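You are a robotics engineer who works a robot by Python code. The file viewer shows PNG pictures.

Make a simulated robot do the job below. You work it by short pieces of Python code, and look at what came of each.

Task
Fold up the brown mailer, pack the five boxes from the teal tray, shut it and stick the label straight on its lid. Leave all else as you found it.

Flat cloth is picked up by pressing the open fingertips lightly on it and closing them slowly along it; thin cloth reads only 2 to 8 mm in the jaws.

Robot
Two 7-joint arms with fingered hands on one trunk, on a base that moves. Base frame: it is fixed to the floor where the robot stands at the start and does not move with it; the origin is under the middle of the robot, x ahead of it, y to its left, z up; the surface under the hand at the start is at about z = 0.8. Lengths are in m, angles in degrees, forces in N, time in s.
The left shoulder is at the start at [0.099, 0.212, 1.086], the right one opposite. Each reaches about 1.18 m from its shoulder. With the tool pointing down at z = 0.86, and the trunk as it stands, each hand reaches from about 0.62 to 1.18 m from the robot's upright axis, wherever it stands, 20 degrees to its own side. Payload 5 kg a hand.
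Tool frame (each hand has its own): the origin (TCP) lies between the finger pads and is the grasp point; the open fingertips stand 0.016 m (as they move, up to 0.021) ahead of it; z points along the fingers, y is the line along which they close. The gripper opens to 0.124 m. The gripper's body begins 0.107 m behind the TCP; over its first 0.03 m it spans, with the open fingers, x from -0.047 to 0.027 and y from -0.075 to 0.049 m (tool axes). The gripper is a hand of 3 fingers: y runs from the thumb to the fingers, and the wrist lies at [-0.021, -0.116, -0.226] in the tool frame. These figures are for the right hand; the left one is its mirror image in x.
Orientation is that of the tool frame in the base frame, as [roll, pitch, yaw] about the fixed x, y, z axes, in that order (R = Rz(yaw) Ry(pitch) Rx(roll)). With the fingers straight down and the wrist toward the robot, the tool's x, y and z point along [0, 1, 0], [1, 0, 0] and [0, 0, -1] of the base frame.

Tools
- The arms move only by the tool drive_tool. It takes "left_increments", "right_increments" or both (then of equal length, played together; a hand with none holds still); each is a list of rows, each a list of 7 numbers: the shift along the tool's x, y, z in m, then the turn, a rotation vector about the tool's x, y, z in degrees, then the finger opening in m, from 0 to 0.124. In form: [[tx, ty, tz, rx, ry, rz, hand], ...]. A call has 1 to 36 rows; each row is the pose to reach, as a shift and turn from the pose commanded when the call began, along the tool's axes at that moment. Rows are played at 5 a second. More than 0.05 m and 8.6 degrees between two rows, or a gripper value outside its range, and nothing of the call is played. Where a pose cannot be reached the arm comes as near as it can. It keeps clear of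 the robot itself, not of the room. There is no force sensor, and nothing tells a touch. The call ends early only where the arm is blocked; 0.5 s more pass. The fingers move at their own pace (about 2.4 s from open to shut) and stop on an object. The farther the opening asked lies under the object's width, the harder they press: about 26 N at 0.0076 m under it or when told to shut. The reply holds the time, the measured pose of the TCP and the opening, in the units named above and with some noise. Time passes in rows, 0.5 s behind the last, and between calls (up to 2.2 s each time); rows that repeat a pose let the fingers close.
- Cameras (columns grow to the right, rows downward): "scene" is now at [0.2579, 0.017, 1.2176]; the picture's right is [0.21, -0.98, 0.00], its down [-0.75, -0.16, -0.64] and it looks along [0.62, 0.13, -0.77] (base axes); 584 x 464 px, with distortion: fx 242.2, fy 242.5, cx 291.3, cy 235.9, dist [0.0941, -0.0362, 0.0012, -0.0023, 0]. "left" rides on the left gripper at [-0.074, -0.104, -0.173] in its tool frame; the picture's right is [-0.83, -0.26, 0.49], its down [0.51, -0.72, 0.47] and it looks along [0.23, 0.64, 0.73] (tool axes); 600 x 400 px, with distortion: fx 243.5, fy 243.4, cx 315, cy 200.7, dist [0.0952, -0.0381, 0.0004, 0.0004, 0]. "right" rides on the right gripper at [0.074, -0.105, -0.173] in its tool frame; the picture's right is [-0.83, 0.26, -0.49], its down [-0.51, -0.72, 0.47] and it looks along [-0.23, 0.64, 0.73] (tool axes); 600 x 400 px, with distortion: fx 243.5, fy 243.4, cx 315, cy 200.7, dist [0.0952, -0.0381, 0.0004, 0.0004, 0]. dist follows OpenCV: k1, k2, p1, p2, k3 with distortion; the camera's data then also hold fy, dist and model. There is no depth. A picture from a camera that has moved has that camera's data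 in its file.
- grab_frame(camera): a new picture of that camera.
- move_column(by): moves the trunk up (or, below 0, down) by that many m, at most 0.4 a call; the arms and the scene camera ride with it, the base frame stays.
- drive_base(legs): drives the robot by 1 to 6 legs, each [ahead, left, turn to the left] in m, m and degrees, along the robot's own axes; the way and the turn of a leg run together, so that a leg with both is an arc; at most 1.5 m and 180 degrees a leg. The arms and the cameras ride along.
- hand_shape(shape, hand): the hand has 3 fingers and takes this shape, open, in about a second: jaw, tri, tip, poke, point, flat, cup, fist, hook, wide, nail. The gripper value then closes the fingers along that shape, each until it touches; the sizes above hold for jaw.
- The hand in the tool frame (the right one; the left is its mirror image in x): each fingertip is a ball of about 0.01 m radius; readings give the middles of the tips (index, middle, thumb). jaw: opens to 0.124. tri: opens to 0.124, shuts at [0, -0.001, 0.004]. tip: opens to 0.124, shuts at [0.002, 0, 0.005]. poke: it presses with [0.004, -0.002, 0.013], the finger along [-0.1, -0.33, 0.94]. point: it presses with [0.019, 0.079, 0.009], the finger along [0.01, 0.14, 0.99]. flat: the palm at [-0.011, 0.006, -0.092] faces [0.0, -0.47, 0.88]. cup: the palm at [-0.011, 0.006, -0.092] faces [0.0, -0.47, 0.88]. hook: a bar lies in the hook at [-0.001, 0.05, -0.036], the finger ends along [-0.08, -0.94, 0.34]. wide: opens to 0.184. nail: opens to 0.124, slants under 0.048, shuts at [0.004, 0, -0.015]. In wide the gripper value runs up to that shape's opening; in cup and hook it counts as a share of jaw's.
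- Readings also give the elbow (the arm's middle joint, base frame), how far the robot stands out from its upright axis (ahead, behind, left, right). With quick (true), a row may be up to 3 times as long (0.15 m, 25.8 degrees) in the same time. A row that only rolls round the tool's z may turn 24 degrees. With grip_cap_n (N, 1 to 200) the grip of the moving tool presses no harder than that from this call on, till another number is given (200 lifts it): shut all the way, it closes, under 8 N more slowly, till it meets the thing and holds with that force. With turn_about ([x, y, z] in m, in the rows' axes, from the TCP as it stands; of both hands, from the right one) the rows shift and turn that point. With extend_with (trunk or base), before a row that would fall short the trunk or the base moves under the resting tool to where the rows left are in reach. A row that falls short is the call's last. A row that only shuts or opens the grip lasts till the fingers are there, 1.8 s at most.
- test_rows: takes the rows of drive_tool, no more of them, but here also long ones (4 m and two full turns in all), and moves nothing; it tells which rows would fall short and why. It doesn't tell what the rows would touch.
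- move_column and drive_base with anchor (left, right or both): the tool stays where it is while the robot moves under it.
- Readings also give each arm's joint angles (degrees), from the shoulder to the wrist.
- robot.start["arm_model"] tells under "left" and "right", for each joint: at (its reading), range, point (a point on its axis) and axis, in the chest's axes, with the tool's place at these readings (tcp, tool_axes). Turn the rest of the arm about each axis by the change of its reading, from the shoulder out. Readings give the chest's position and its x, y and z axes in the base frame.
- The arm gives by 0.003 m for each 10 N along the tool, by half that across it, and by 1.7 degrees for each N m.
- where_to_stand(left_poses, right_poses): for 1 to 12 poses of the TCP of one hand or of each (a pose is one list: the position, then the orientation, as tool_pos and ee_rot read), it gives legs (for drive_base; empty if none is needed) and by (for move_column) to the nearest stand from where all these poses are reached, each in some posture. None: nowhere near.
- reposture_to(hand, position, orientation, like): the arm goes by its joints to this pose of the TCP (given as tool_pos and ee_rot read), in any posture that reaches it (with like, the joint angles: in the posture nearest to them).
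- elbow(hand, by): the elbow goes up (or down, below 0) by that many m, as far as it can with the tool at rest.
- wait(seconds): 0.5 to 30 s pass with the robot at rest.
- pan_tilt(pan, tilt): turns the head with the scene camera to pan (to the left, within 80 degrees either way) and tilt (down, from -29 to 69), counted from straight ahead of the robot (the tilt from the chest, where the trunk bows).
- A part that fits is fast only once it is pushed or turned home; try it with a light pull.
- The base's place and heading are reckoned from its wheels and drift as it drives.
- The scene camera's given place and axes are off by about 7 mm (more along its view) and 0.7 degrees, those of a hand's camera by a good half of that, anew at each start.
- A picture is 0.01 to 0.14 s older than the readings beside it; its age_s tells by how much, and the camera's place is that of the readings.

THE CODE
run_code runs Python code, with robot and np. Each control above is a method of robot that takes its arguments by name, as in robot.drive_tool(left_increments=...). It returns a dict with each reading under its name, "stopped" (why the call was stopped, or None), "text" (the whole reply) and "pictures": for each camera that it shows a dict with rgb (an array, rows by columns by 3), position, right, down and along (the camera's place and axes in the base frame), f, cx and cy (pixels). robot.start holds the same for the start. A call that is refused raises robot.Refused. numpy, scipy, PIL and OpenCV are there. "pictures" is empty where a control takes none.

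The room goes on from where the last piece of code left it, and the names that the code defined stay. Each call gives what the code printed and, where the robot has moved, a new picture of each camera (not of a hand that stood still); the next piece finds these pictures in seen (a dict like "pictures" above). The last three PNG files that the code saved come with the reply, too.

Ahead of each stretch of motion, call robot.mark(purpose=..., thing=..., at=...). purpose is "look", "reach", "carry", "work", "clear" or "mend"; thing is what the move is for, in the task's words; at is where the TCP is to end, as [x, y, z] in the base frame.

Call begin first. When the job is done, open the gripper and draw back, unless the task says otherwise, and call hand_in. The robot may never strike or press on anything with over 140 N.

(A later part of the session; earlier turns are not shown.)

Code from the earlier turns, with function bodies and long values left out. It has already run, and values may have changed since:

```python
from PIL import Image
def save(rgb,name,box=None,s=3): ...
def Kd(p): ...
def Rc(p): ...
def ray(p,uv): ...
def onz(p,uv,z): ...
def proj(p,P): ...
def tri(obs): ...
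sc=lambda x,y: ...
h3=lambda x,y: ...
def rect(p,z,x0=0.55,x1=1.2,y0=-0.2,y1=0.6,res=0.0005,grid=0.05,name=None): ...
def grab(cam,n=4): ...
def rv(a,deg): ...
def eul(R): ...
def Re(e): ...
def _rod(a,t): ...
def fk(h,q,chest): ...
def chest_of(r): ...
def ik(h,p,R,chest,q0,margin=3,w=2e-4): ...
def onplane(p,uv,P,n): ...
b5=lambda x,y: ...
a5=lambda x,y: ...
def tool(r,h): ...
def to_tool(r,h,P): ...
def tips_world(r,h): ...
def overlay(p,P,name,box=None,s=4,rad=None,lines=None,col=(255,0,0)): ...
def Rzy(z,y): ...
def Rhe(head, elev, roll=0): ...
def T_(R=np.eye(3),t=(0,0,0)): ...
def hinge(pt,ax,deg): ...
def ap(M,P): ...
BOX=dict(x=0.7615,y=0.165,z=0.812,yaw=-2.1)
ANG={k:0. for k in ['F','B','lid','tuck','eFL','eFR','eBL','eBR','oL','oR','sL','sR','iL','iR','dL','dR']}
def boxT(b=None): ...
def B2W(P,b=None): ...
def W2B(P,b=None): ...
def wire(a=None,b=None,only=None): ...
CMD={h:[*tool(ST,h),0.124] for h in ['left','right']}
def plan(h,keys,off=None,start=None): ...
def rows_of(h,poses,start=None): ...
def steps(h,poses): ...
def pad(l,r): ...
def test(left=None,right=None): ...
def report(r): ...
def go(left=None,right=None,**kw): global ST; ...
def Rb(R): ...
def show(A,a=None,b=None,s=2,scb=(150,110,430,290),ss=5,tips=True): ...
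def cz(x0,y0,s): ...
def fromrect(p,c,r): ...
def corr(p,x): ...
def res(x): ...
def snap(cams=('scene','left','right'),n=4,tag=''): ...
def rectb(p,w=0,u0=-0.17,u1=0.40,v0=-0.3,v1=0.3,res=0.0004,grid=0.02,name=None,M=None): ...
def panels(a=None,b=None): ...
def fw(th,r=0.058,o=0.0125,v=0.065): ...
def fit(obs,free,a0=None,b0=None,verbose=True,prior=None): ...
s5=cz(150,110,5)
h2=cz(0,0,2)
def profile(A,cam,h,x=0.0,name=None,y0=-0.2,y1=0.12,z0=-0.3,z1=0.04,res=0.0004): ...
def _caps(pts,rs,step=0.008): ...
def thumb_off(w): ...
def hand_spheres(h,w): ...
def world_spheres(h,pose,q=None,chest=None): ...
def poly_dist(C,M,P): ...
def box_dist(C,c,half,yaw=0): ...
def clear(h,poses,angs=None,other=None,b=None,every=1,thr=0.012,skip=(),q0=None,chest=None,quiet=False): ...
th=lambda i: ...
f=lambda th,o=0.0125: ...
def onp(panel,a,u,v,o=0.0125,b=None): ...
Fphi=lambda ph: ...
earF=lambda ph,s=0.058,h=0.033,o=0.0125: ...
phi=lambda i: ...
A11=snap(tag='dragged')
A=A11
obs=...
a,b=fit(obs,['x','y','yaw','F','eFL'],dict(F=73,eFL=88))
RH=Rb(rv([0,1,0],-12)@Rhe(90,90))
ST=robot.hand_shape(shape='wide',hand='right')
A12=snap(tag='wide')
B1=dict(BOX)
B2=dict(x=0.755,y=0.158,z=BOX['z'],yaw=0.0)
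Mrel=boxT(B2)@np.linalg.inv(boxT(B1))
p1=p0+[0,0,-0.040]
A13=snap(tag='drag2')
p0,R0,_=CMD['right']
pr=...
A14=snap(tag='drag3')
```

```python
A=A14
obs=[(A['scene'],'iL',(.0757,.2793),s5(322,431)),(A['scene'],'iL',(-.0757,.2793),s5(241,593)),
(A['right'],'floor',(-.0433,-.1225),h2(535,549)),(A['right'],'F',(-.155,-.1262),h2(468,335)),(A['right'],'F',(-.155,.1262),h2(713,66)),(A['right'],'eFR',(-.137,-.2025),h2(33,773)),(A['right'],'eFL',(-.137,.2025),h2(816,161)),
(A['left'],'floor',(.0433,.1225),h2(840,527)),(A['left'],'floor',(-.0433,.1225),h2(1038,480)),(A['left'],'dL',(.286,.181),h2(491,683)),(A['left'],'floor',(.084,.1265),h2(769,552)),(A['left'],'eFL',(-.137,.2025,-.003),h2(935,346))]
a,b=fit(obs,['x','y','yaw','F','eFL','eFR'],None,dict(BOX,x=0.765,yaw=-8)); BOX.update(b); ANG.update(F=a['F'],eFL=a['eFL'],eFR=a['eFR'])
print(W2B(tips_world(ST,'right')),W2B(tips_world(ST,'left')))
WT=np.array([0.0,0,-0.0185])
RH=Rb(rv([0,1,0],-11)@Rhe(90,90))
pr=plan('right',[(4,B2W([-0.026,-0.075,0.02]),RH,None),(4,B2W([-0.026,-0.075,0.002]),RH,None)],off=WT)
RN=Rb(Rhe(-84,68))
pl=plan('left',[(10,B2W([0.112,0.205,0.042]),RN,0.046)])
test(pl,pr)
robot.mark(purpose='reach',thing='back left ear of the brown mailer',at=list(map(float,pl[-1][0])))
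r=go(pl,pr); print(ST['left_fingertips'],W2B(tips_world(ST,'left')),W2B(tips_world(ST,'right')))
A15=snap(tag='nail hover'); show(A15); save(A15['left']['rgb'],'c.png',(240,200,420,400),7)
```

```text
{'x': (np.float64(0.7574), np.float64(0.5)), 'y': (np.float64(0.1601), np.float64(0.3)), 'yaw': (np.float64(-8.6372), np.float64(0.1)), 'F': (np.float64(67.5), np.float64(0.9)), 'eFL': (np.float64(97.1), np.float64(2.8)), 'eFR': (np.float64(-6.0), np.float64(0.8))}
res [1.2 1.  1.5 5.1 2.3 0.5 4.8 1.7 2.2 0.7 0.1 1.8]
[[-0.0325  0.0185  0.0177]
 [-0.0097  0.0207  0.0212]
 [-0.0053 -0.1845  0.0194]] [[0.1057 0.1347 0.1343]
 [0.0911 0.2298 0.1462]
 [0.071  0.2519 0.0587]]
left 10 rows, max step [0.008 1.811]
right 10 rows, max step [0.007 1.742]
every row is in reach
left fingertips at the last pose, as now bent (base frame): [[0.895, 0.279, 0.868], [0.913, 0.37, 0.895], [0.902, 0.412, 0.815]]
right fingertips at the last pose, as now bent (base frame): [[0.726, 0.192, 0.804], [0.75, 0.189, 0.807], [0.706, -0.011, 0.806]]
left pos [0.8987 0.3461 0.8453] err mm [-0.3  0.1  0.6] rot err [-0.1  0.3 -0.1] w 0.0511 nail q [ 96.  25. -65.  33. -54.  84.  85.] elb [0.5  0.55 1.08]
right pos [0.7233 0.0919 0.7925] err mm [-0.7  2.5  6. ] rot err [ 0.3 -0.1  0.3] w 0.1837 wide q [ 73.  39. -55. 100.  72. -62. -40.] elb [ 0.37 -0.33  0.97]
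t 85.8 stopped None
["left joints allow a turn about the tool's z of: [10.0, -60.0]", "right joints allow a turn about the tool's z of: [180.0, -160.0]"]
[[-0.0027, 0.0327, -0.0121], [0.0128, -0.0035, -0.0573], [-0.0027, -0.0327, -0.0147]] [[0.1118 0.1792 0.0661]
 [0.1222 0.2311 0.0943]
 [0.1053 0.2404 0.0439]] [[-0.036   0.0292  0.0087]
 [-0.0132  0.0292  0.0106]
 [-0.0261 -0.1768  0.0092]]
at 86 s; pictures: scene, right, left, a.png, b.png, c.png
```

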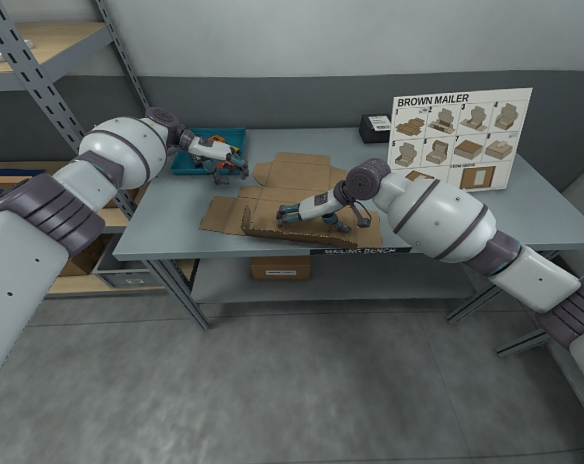

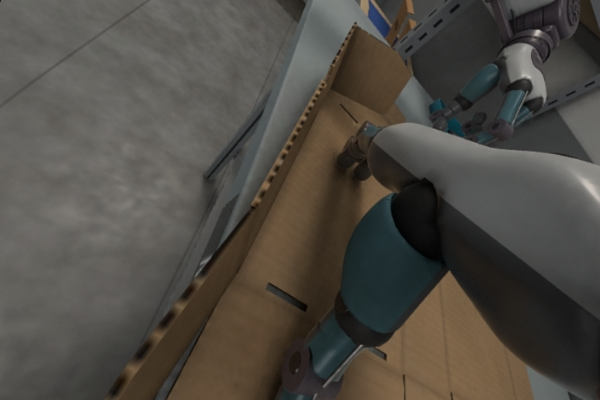

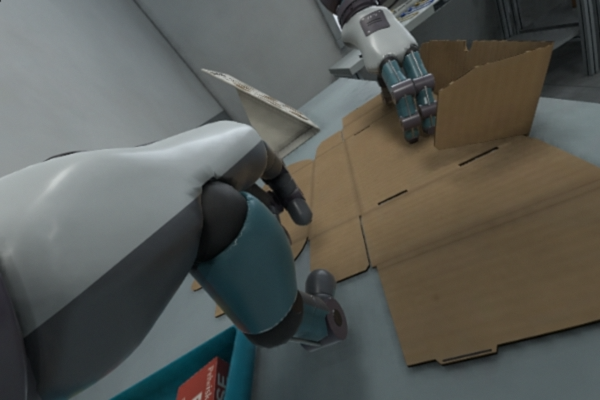

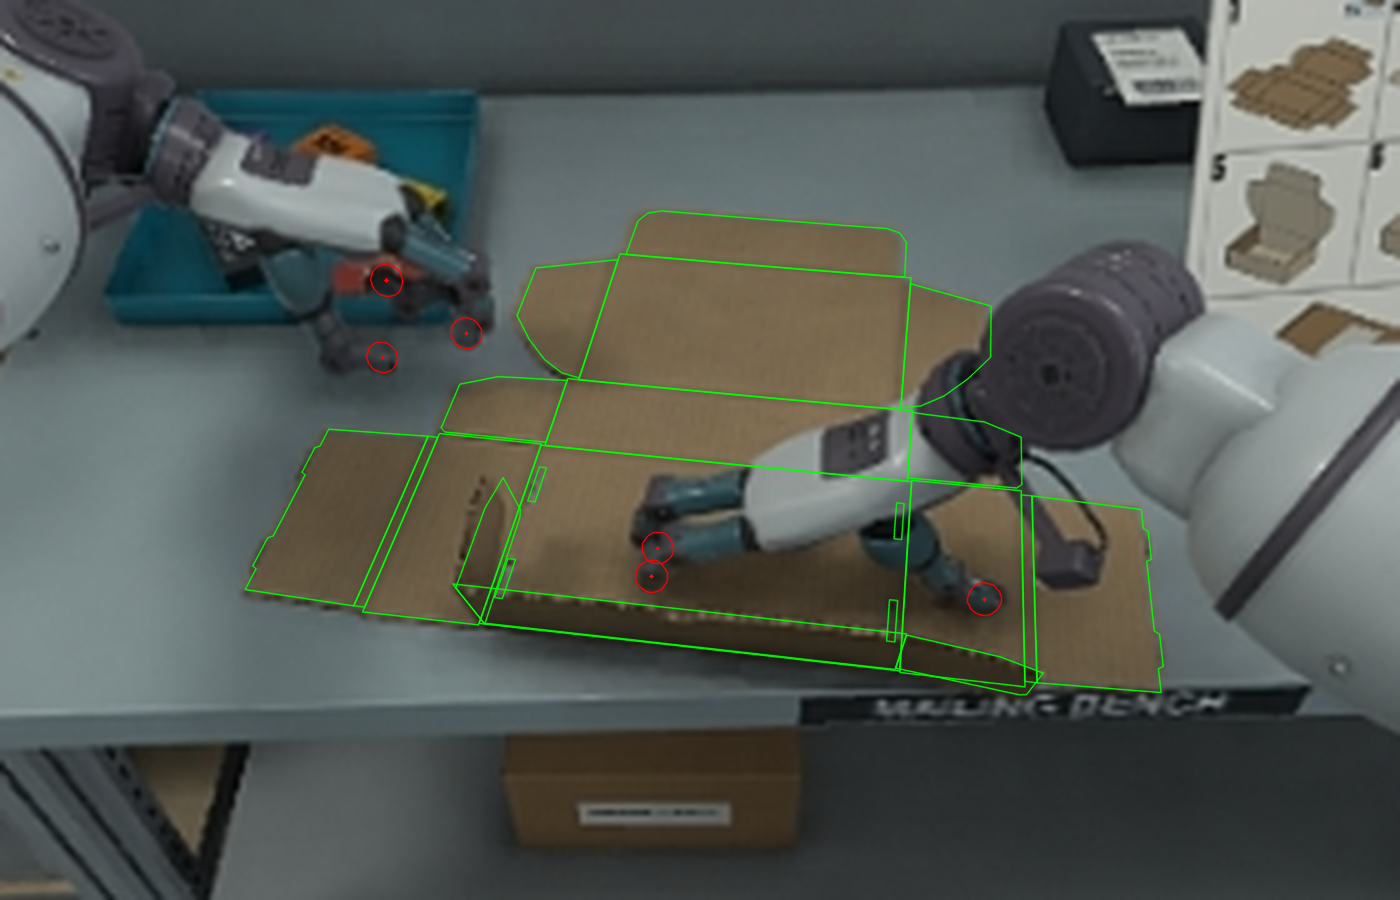

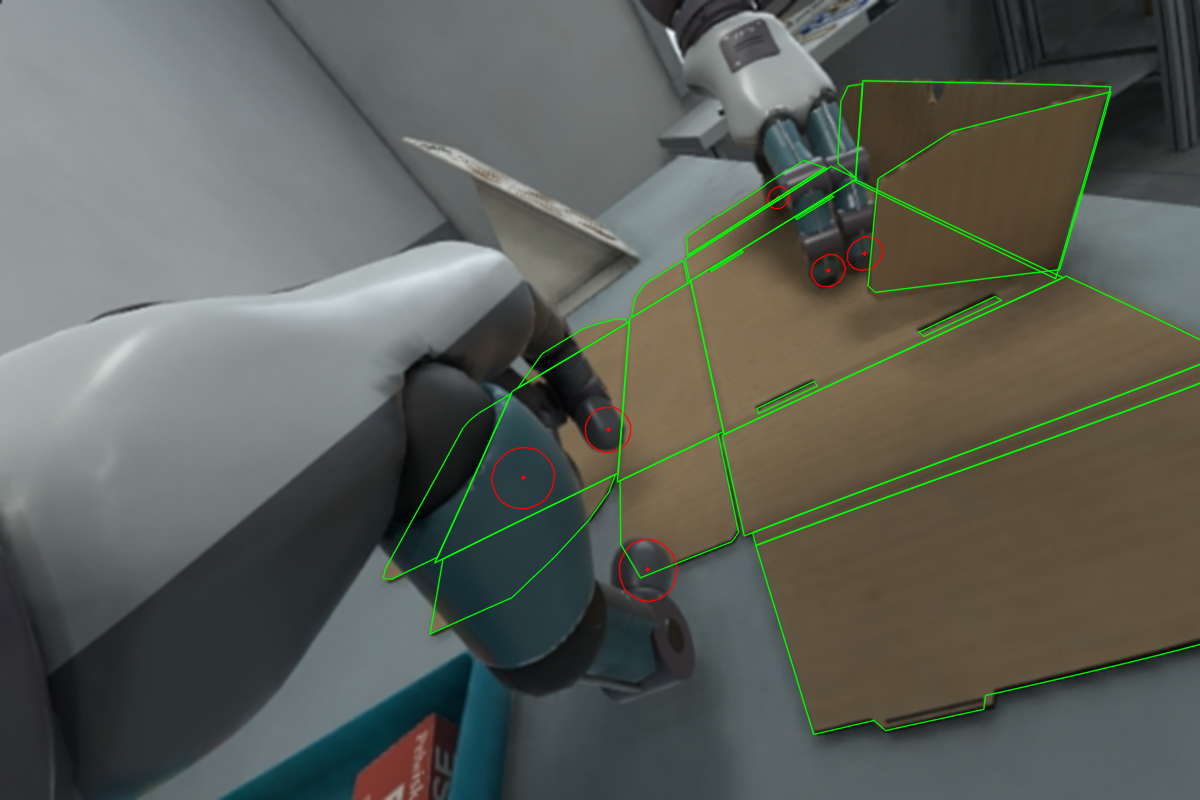

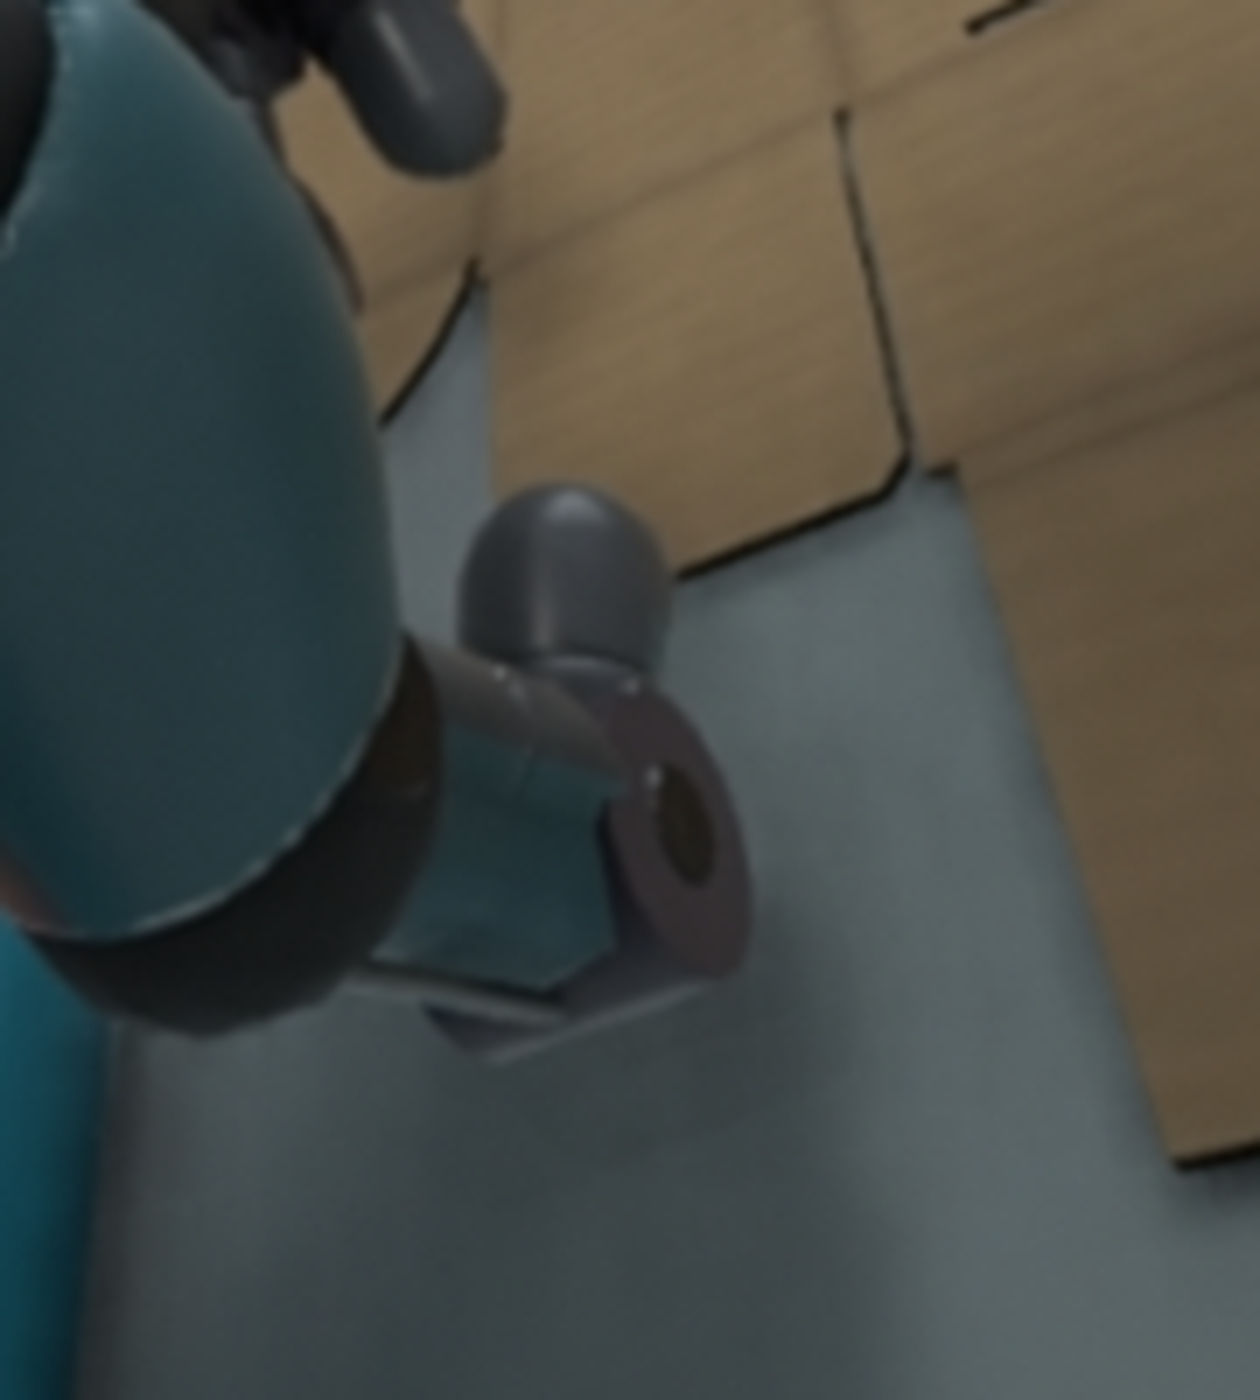

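```python
p,R=tool(ST,'left'); f7=cz(240,200,7)
for x in (-0.014,-0.017,-0.02):
    print(x,to_tool(ST,'left',onplane(A15['left'],f7(686,825),p+R[:,0]*x,R[:,0])))
print('open ref'); p_,R_=tool(A14['st'],'left')
for x in (-0.012,-0.015,-0.018):
    print(x,to_tool(A14['st'],'left',onplane(A14['left'],h2(692,650),p_+R_[:,0]*x,R_[:,0])))
print('nail edge, open',[to_tool(A14['st'],'left',onplane(A14['left'],h2(*uv),p_+R_[:,0]*x,R_[:,0])) for uv,x in (((686,753),0.006),((726,746),-0.008))], A14['st']['left_fingertips'])
i1=profile(A15,'scene','left',-0.003,y0=-0.1,y1=0.1,z0=-0.15,res=0.00025); i2=profile(A15,'right','left',-0.003,y0=-0.1,y1=0.1,z0=-0.15,res=0.00025)
Image.fromarray(np.hstack([i1,i2])).save('a.png')
save(A14['left']['rgb'],'b.png',(300,290,390,390),10)
save(A14['right']['rgb'],'c.png',(420,40,590,160),8)
```

```text
-0.014 [-0.014  -0.0613 -0.0361]
-0.017 [-0.017  -0.0634 -0.0438]
-0.02 [-0.02   -0.0655 -0.0514]
open ref
-0.012 [-0.012  -0.0614 -0.0218]
-0.015 [-0.015  -0.0633 -0.0298]
-0.018 [-0.018  -0.0652 -0.0378]
nail edge, open [array([ 0.006 , -0.0812, -0.0053]), array([-0.008 , -0.0835, -0.009 ])] [[-0.0004, 0.071, 0.0033], [0.0128, -0.0035, -0.0573], [0.0, -0.0728, 0.0026]]
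at 86 s; pictures: a.png, b.png, c.png
```

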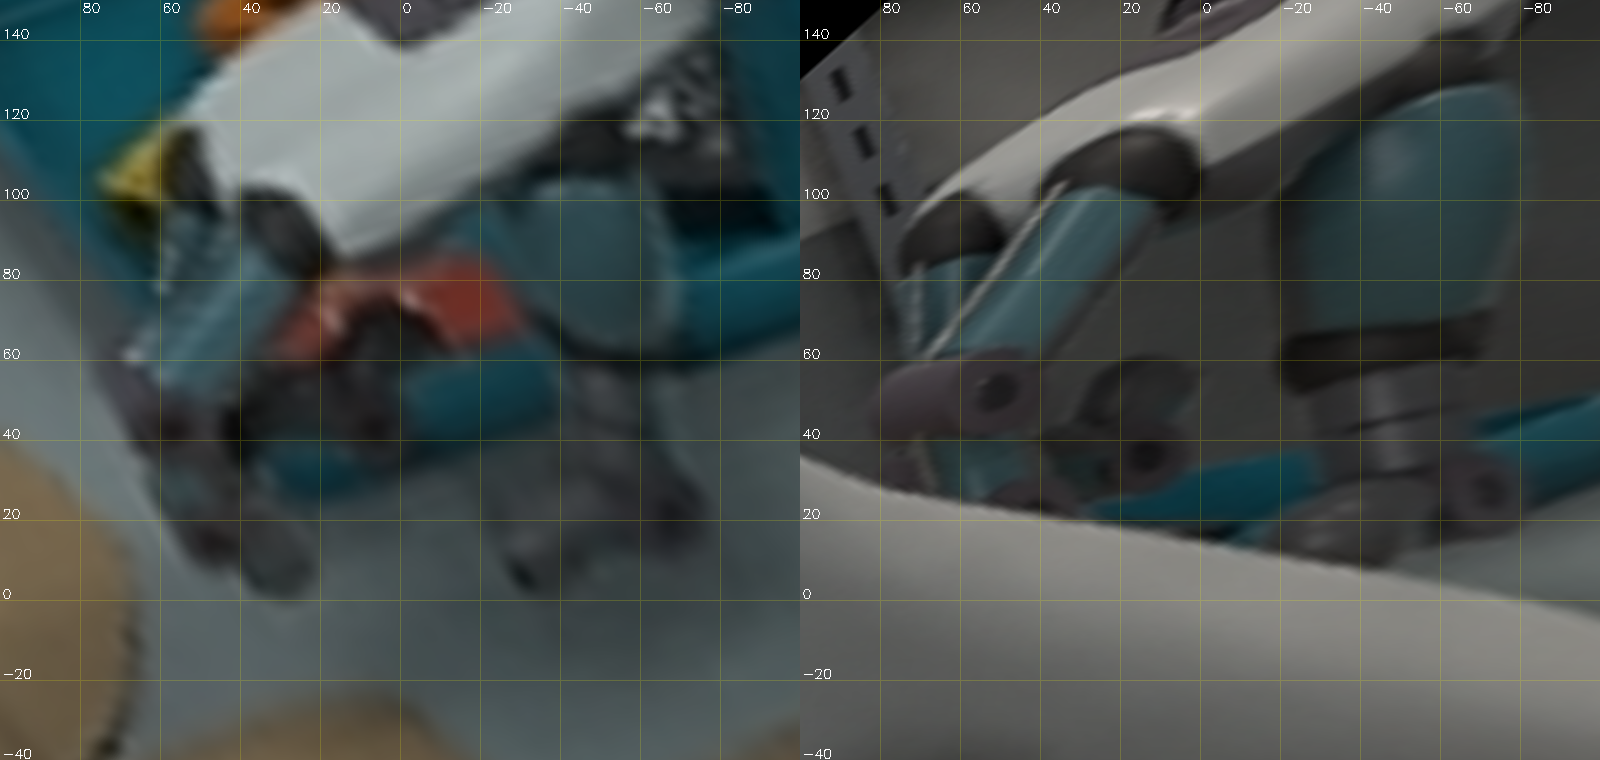

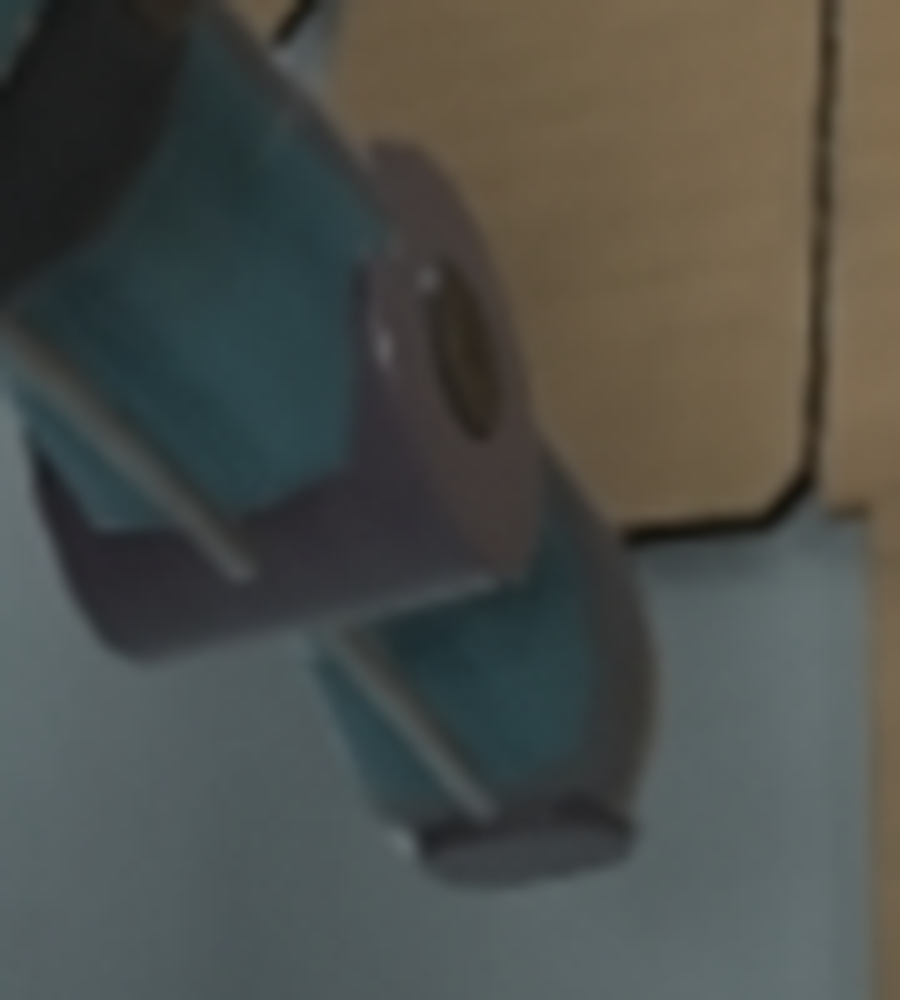

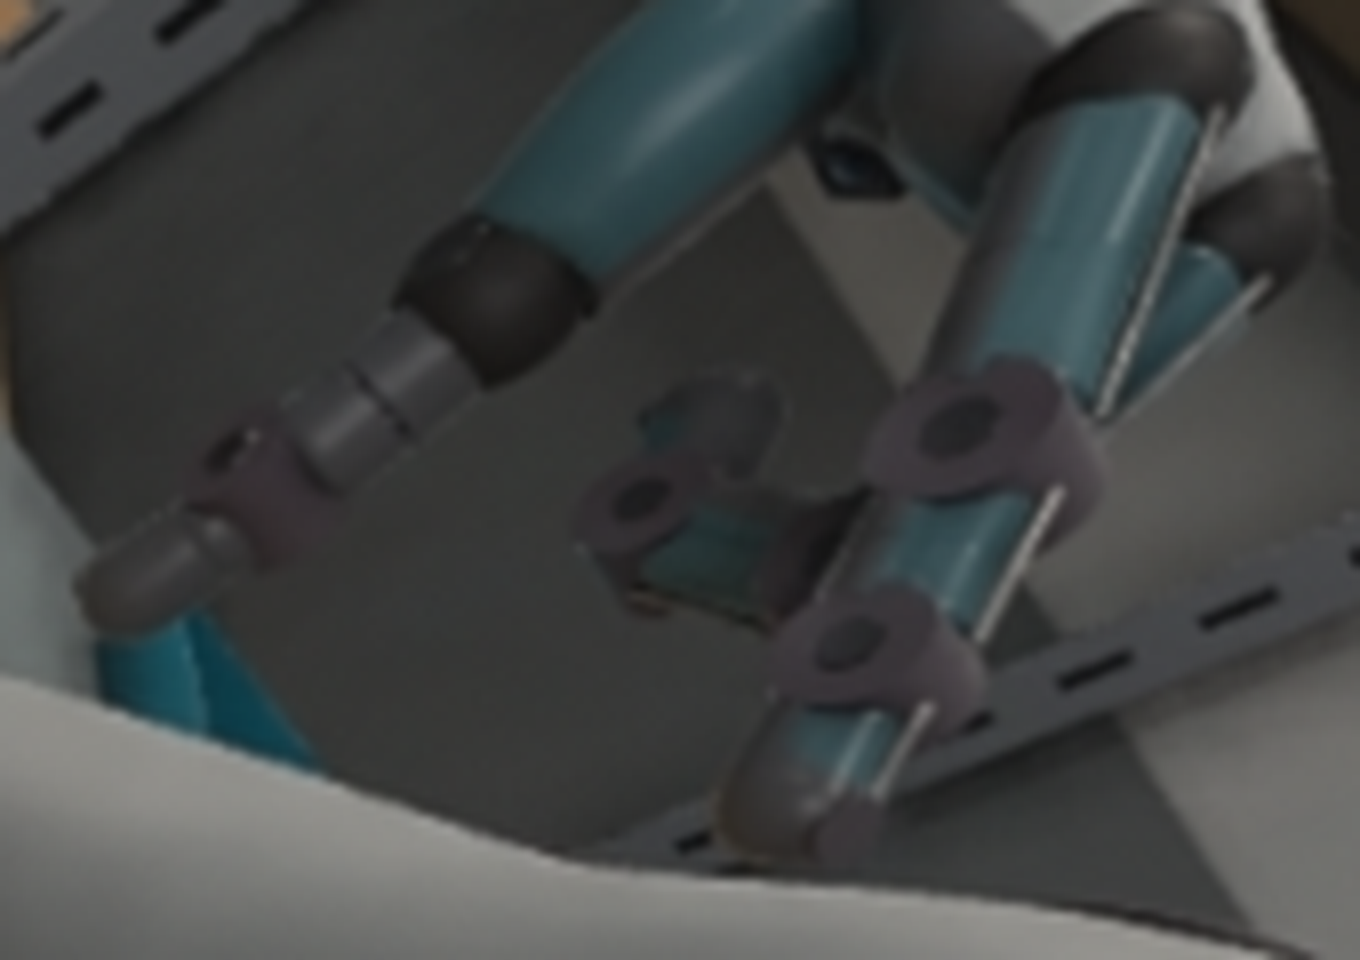

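```python
NT=np.array([-0.002,-0.0327,-0.0147]); RN=Rb(Rhe(-88,81))
pl=plan('left',[(5,B2W([0.117,0.224,0.018]),RN,None),(4,B2W([0.117,0.219,0.0068]),RN,None)],off=NT)
test(pl)
robot.mark(purpose='reach',thing='back left ear of the brown mailer',at=list(map(float,pl[-1][0])))
r=go(pl); print(ST['left_fingertips'],W2B(tips_world(ST,'left')))
A16=snap(tag='nail down'); show(A16); overlay(A16['left'],tips_world(ST,'left'),'c.png',(240,180,420,380),7,0.01,lines=wire());
```

```text
left 9 rows, max step [0.01  4.119]
every row is in reach
left fingertips at the last pose, as now bent (base frame): [[0.897, 0.294, 0.817], [0.918, 0.335, 0.855], [0.905, 0.359, 0.809]]
left pos [0.9044 0.3253 0.8003] err mm [0.4 0.8 0.2] rot err [-0.3  0.2  0.2] w 0.0461 nail q [ 98.  20. -72.  31. -62.  81.  85.] elb [0.51 0.51 1.09]
right pos [0.724  0.092  0.7922] err mm [0.  2.6 5.7] rot err [ 0.4 -0.1  0.3] w 0.1837 wide q [ 73.  39. -55. 100.  72. -62. -40.] elb [ 0.37 -0.33  0.97]
t 88.1 stopped None
["left joints allow a turn about the tool's z of: [10.0, -60.0]"]
[[-0.0027, 0.033, -0.0153], [0.0122, -0.0038, -0.0557], [-0.0023, -0.034, -0.0151]] [[0.119  0.1552 0.018 ]
 [0.1324 0.1986 0.0519]
 [0.1168 0.2212 0.007 ]]
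at 88 s; pictures: scene, left, a.png, b.png, c.png
```

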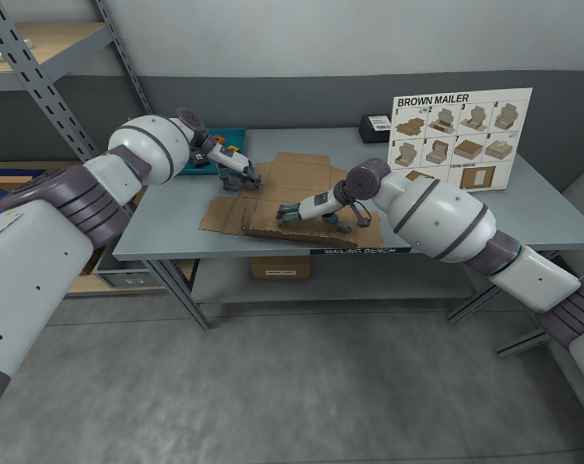

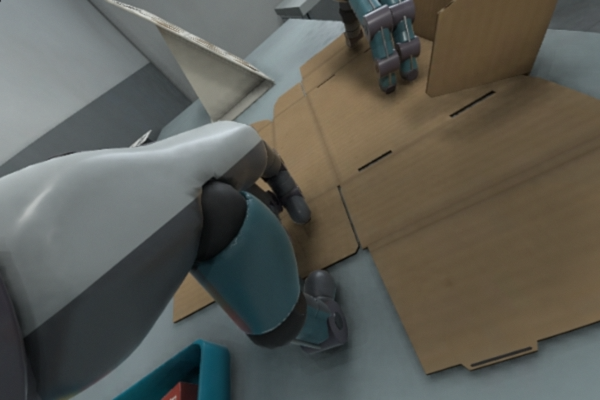

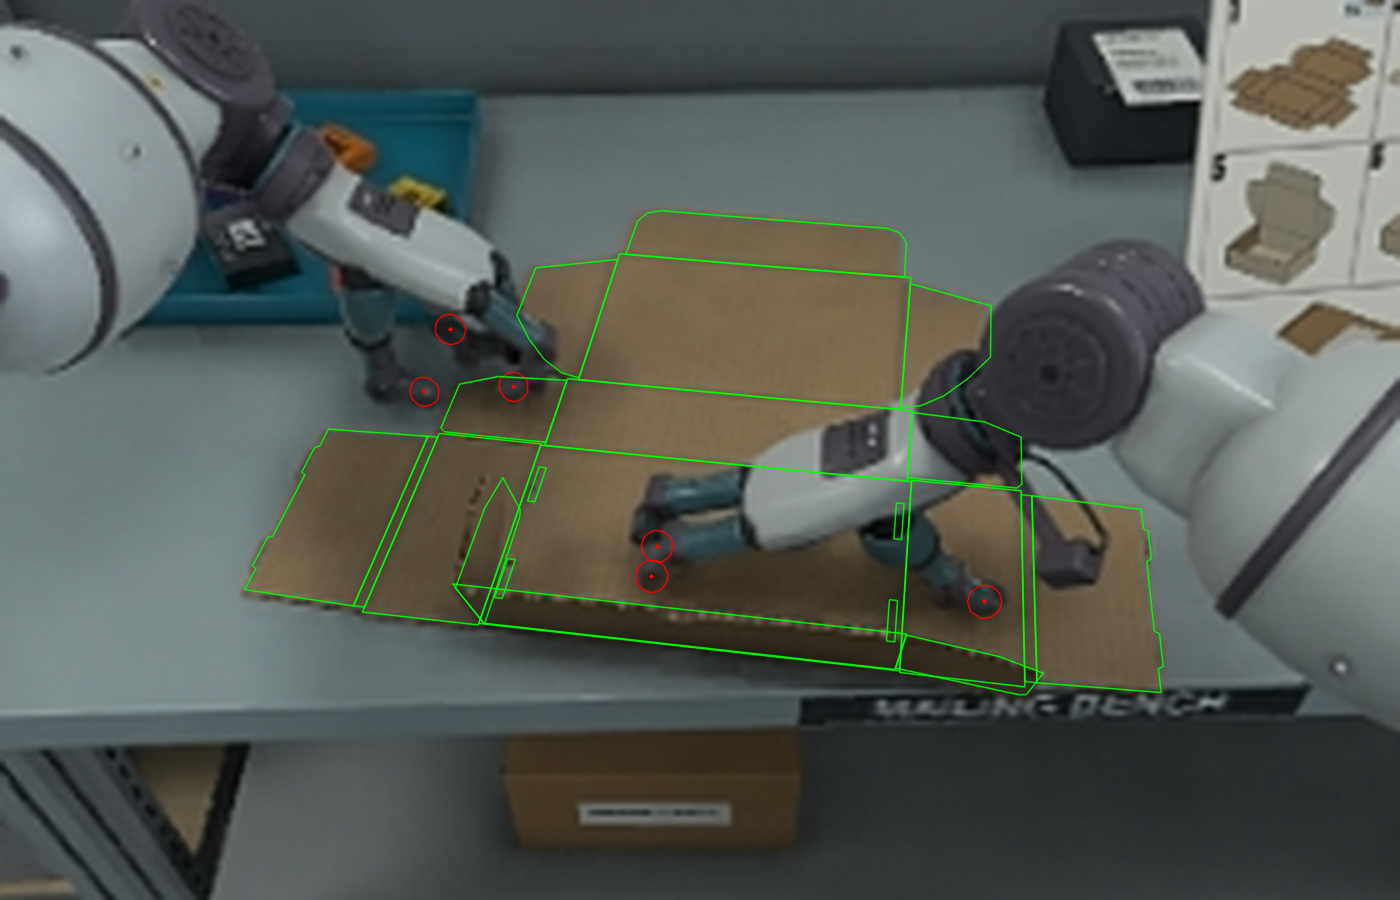

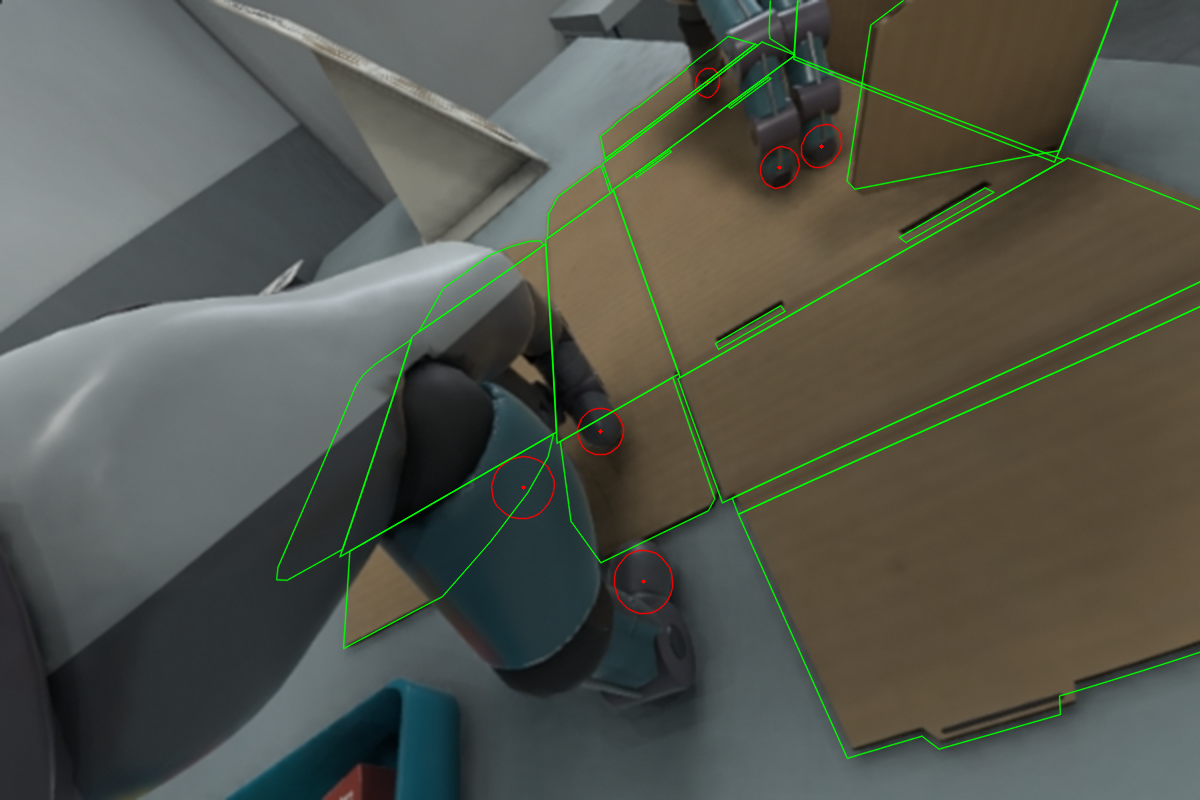

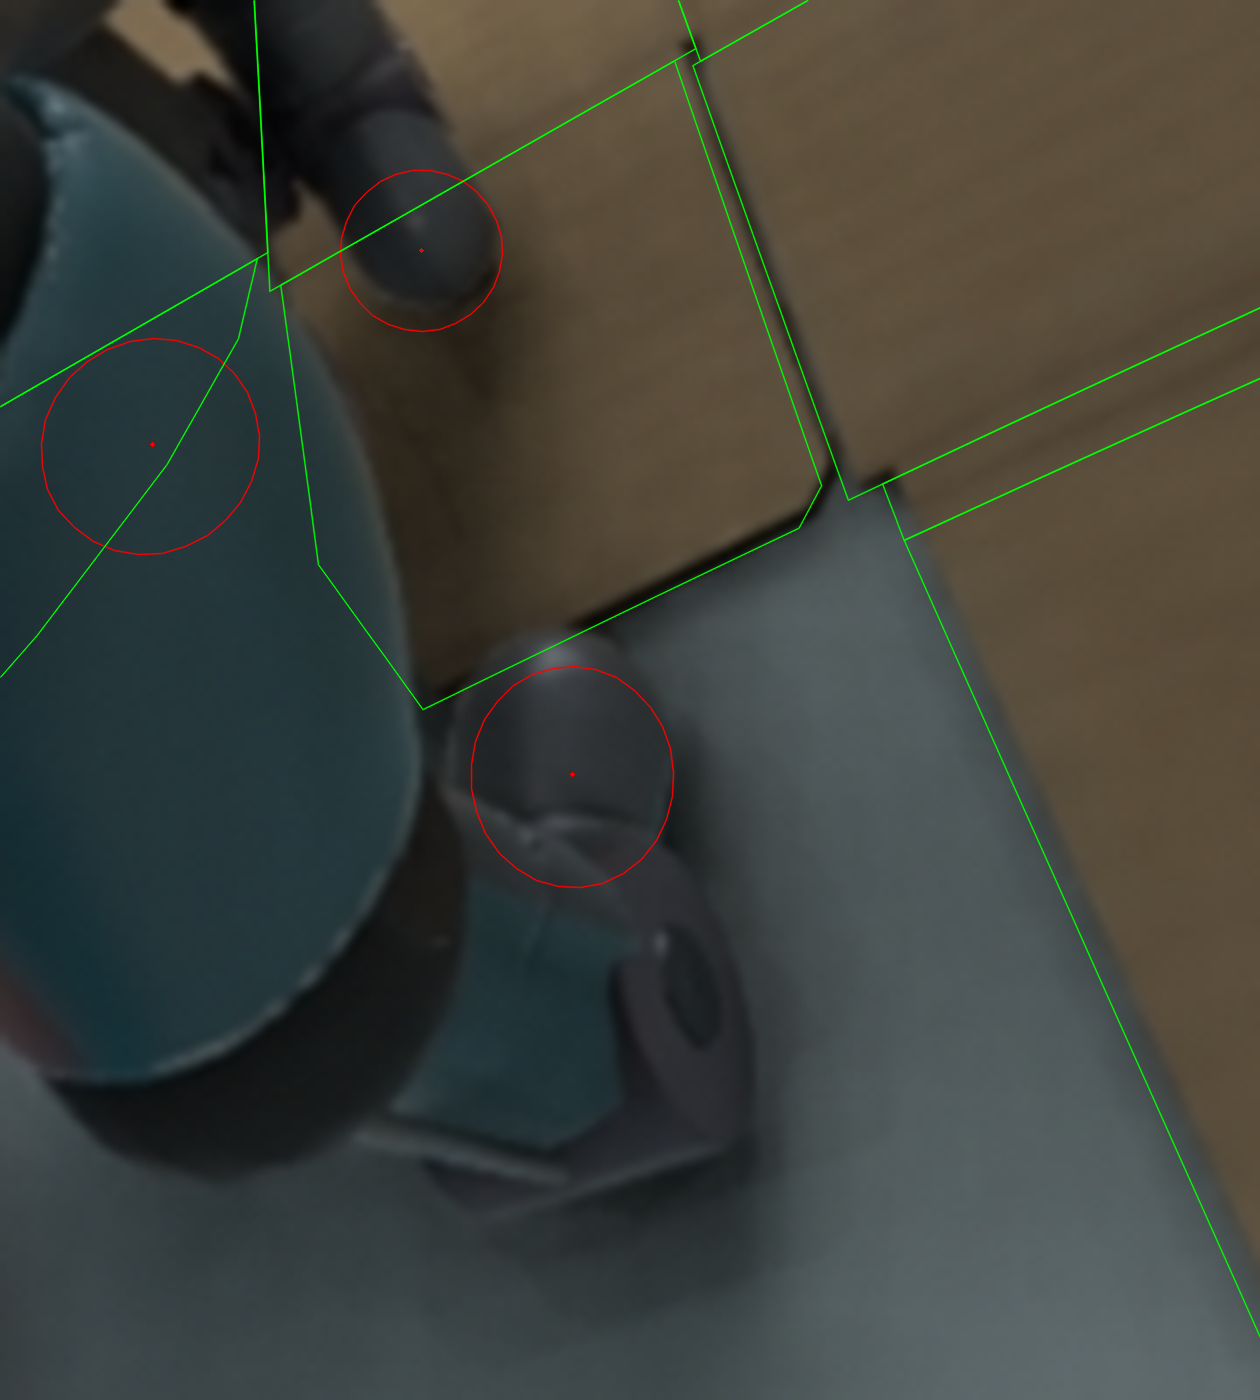

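```python
pl=plan('left',[(2,B2W([0.117,0.2165,0.0047]),None,None),(5,B2W([0.117,0.2045,0.0047]),None,None)],off=NT)
robot.mark(purpose='work',thing='back left ear of the brown mailer',at=list(map(float,pl[-1][0])))
r=go(pl); print(ST['left_fingertips'],W2B(tips_world(ST,'left')))
A17=snap(('left',),tag='nail in'); overlay(A17['left'],tips_world(ST,'left'),'c.png',(240,160,440,380),6,0.01,lines=wire());
```

```text
left pos [0.9022 0.3129 0.8   ] err mm [0.4 2.8 2. ] rot err [0.2 0.1 0.2] w 0.0477 nail q [ 98.  20. -72.  33. -63.  80.  86.] elb [0.51 0.51 1.09]
right pos [0.7239 0.0909 0.7934] err mm [-0.1  1.5  6.9] rot err [ 0.5 -0.1  0.3] w 0.1837 wide q [ 73.  39. -55. 100.  72. -62. -40.] elb [ 0.37 -0.33  0.97]
t 90.0 stopped None
["left joints allow a turn about the tool's z of: [10.0, -60.0]"]
[[-0.0027, 0.033, -0.0153], [0.0122, -0.0038, -0.0557], [-0.0022, -0.0357, -0.0162]] [[0.1187 0.1424 0.0175]
 [0.132  0.1855 0.0517]
 [0.1165 0.2104 0.0079]]
at 90 s; pictures: scene, left, c.png
```

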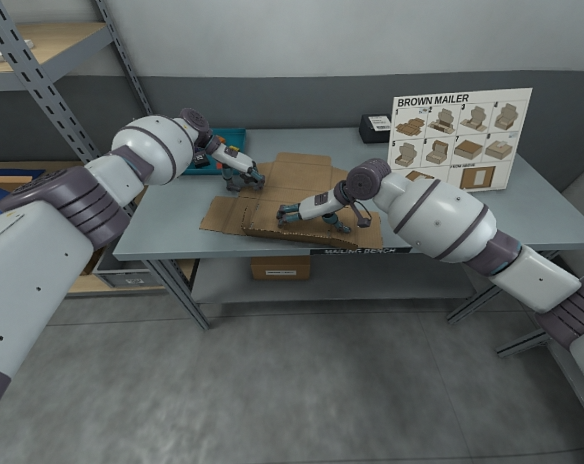

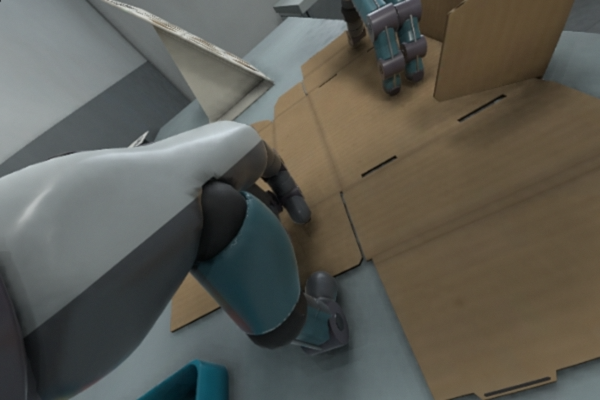

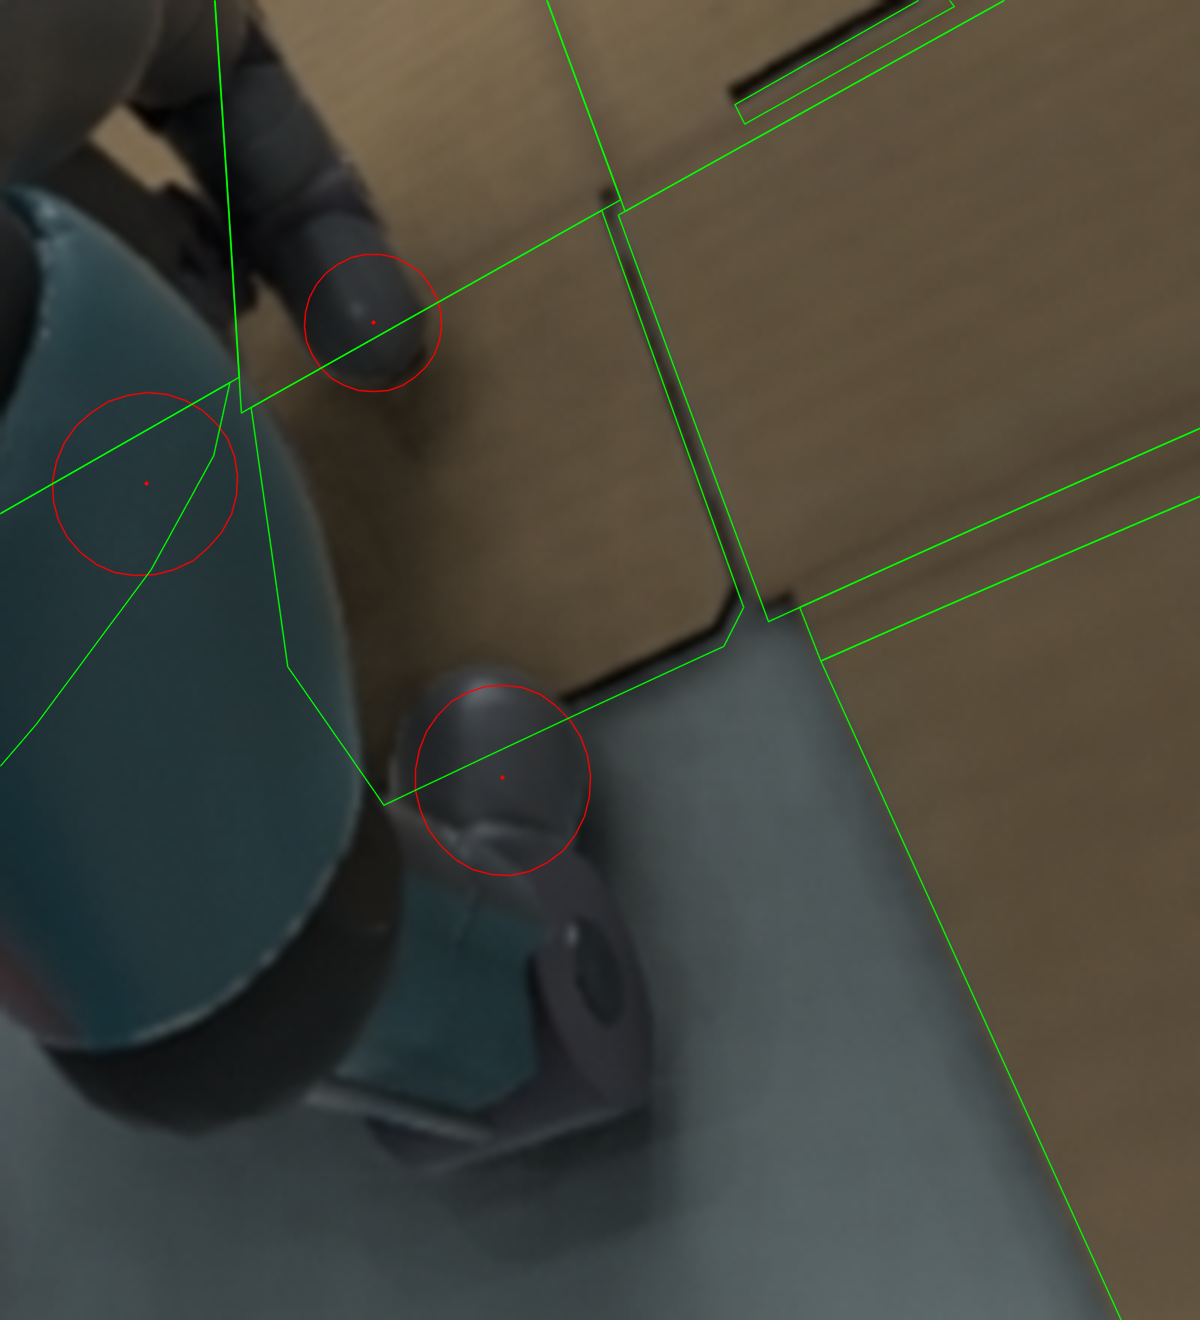

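```python
def nailarc(ph,Rr=0.0763,v0=0.1262,u=0.117,ahead=0.002,s=1):
    t=np.radians(ph); return B2W([u,s*(v0+Rr*np.cos(t)+ahead),0.0075+Rr*np.sin(t)])
pl=plan('left',[(3,B2W([0.117,0.2015,0.0052]),None,None),(3,nailarc(5,ahead=0.001),None,None),(3,nailarc(16),None,None),(3,nailarc(30),None,None)],off=NT)
robot.mark(purpose='work',thing='back left ear of the brown mailer',at=list(map(float,pl[-1][0])))
r=go(pl); print(ST['left_fingertips'],W2B(tips_world(ST,'left')))
A18=snap(tag='nail lift'); show(A18,dict(eBL=30)); overlay(A18['left'],tips_world(ST,'left'),'c.png',(240,160,440,380),6,0.01,lines=wire(dict(eBL=30)));
```

```text
left pos [0.901  0.3005 0.8385] err mm [ 0.7  0.5 -0.4] rot err [-0.1  0.2  0. ] w 0.0458 nail q [100.  22. -72.  39. -62.  80.  91.] elb [0.51 0.53 1.1 ]
right pos [0.7209 0.0899 0.7928] err mm [-3.1  0.5  6.3] rot err [ 0.4 -0.1 -0.2] w 0.1835 wide q [ 73.  39. -55. 100.  71. -62. -39.] elb [ 0.36 -0.33  0.98]
t 93.0 stopped None
["left joints allow a turn about the tool's z of: [10.0, -50.0]"]
[[-0.0027, 0.033, -0.0153], [0.0122, -0.0038, -0.0557], [-0.003, -0.0341, -0.0168]] [[0.1193 0.1301 0.0561]
 [0.1328 0.1733 0.0902]
 [0.1166 0.1965 0.047 ]]
at 93 s; pictures: scene, left, a.png, b.png, c.png
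```

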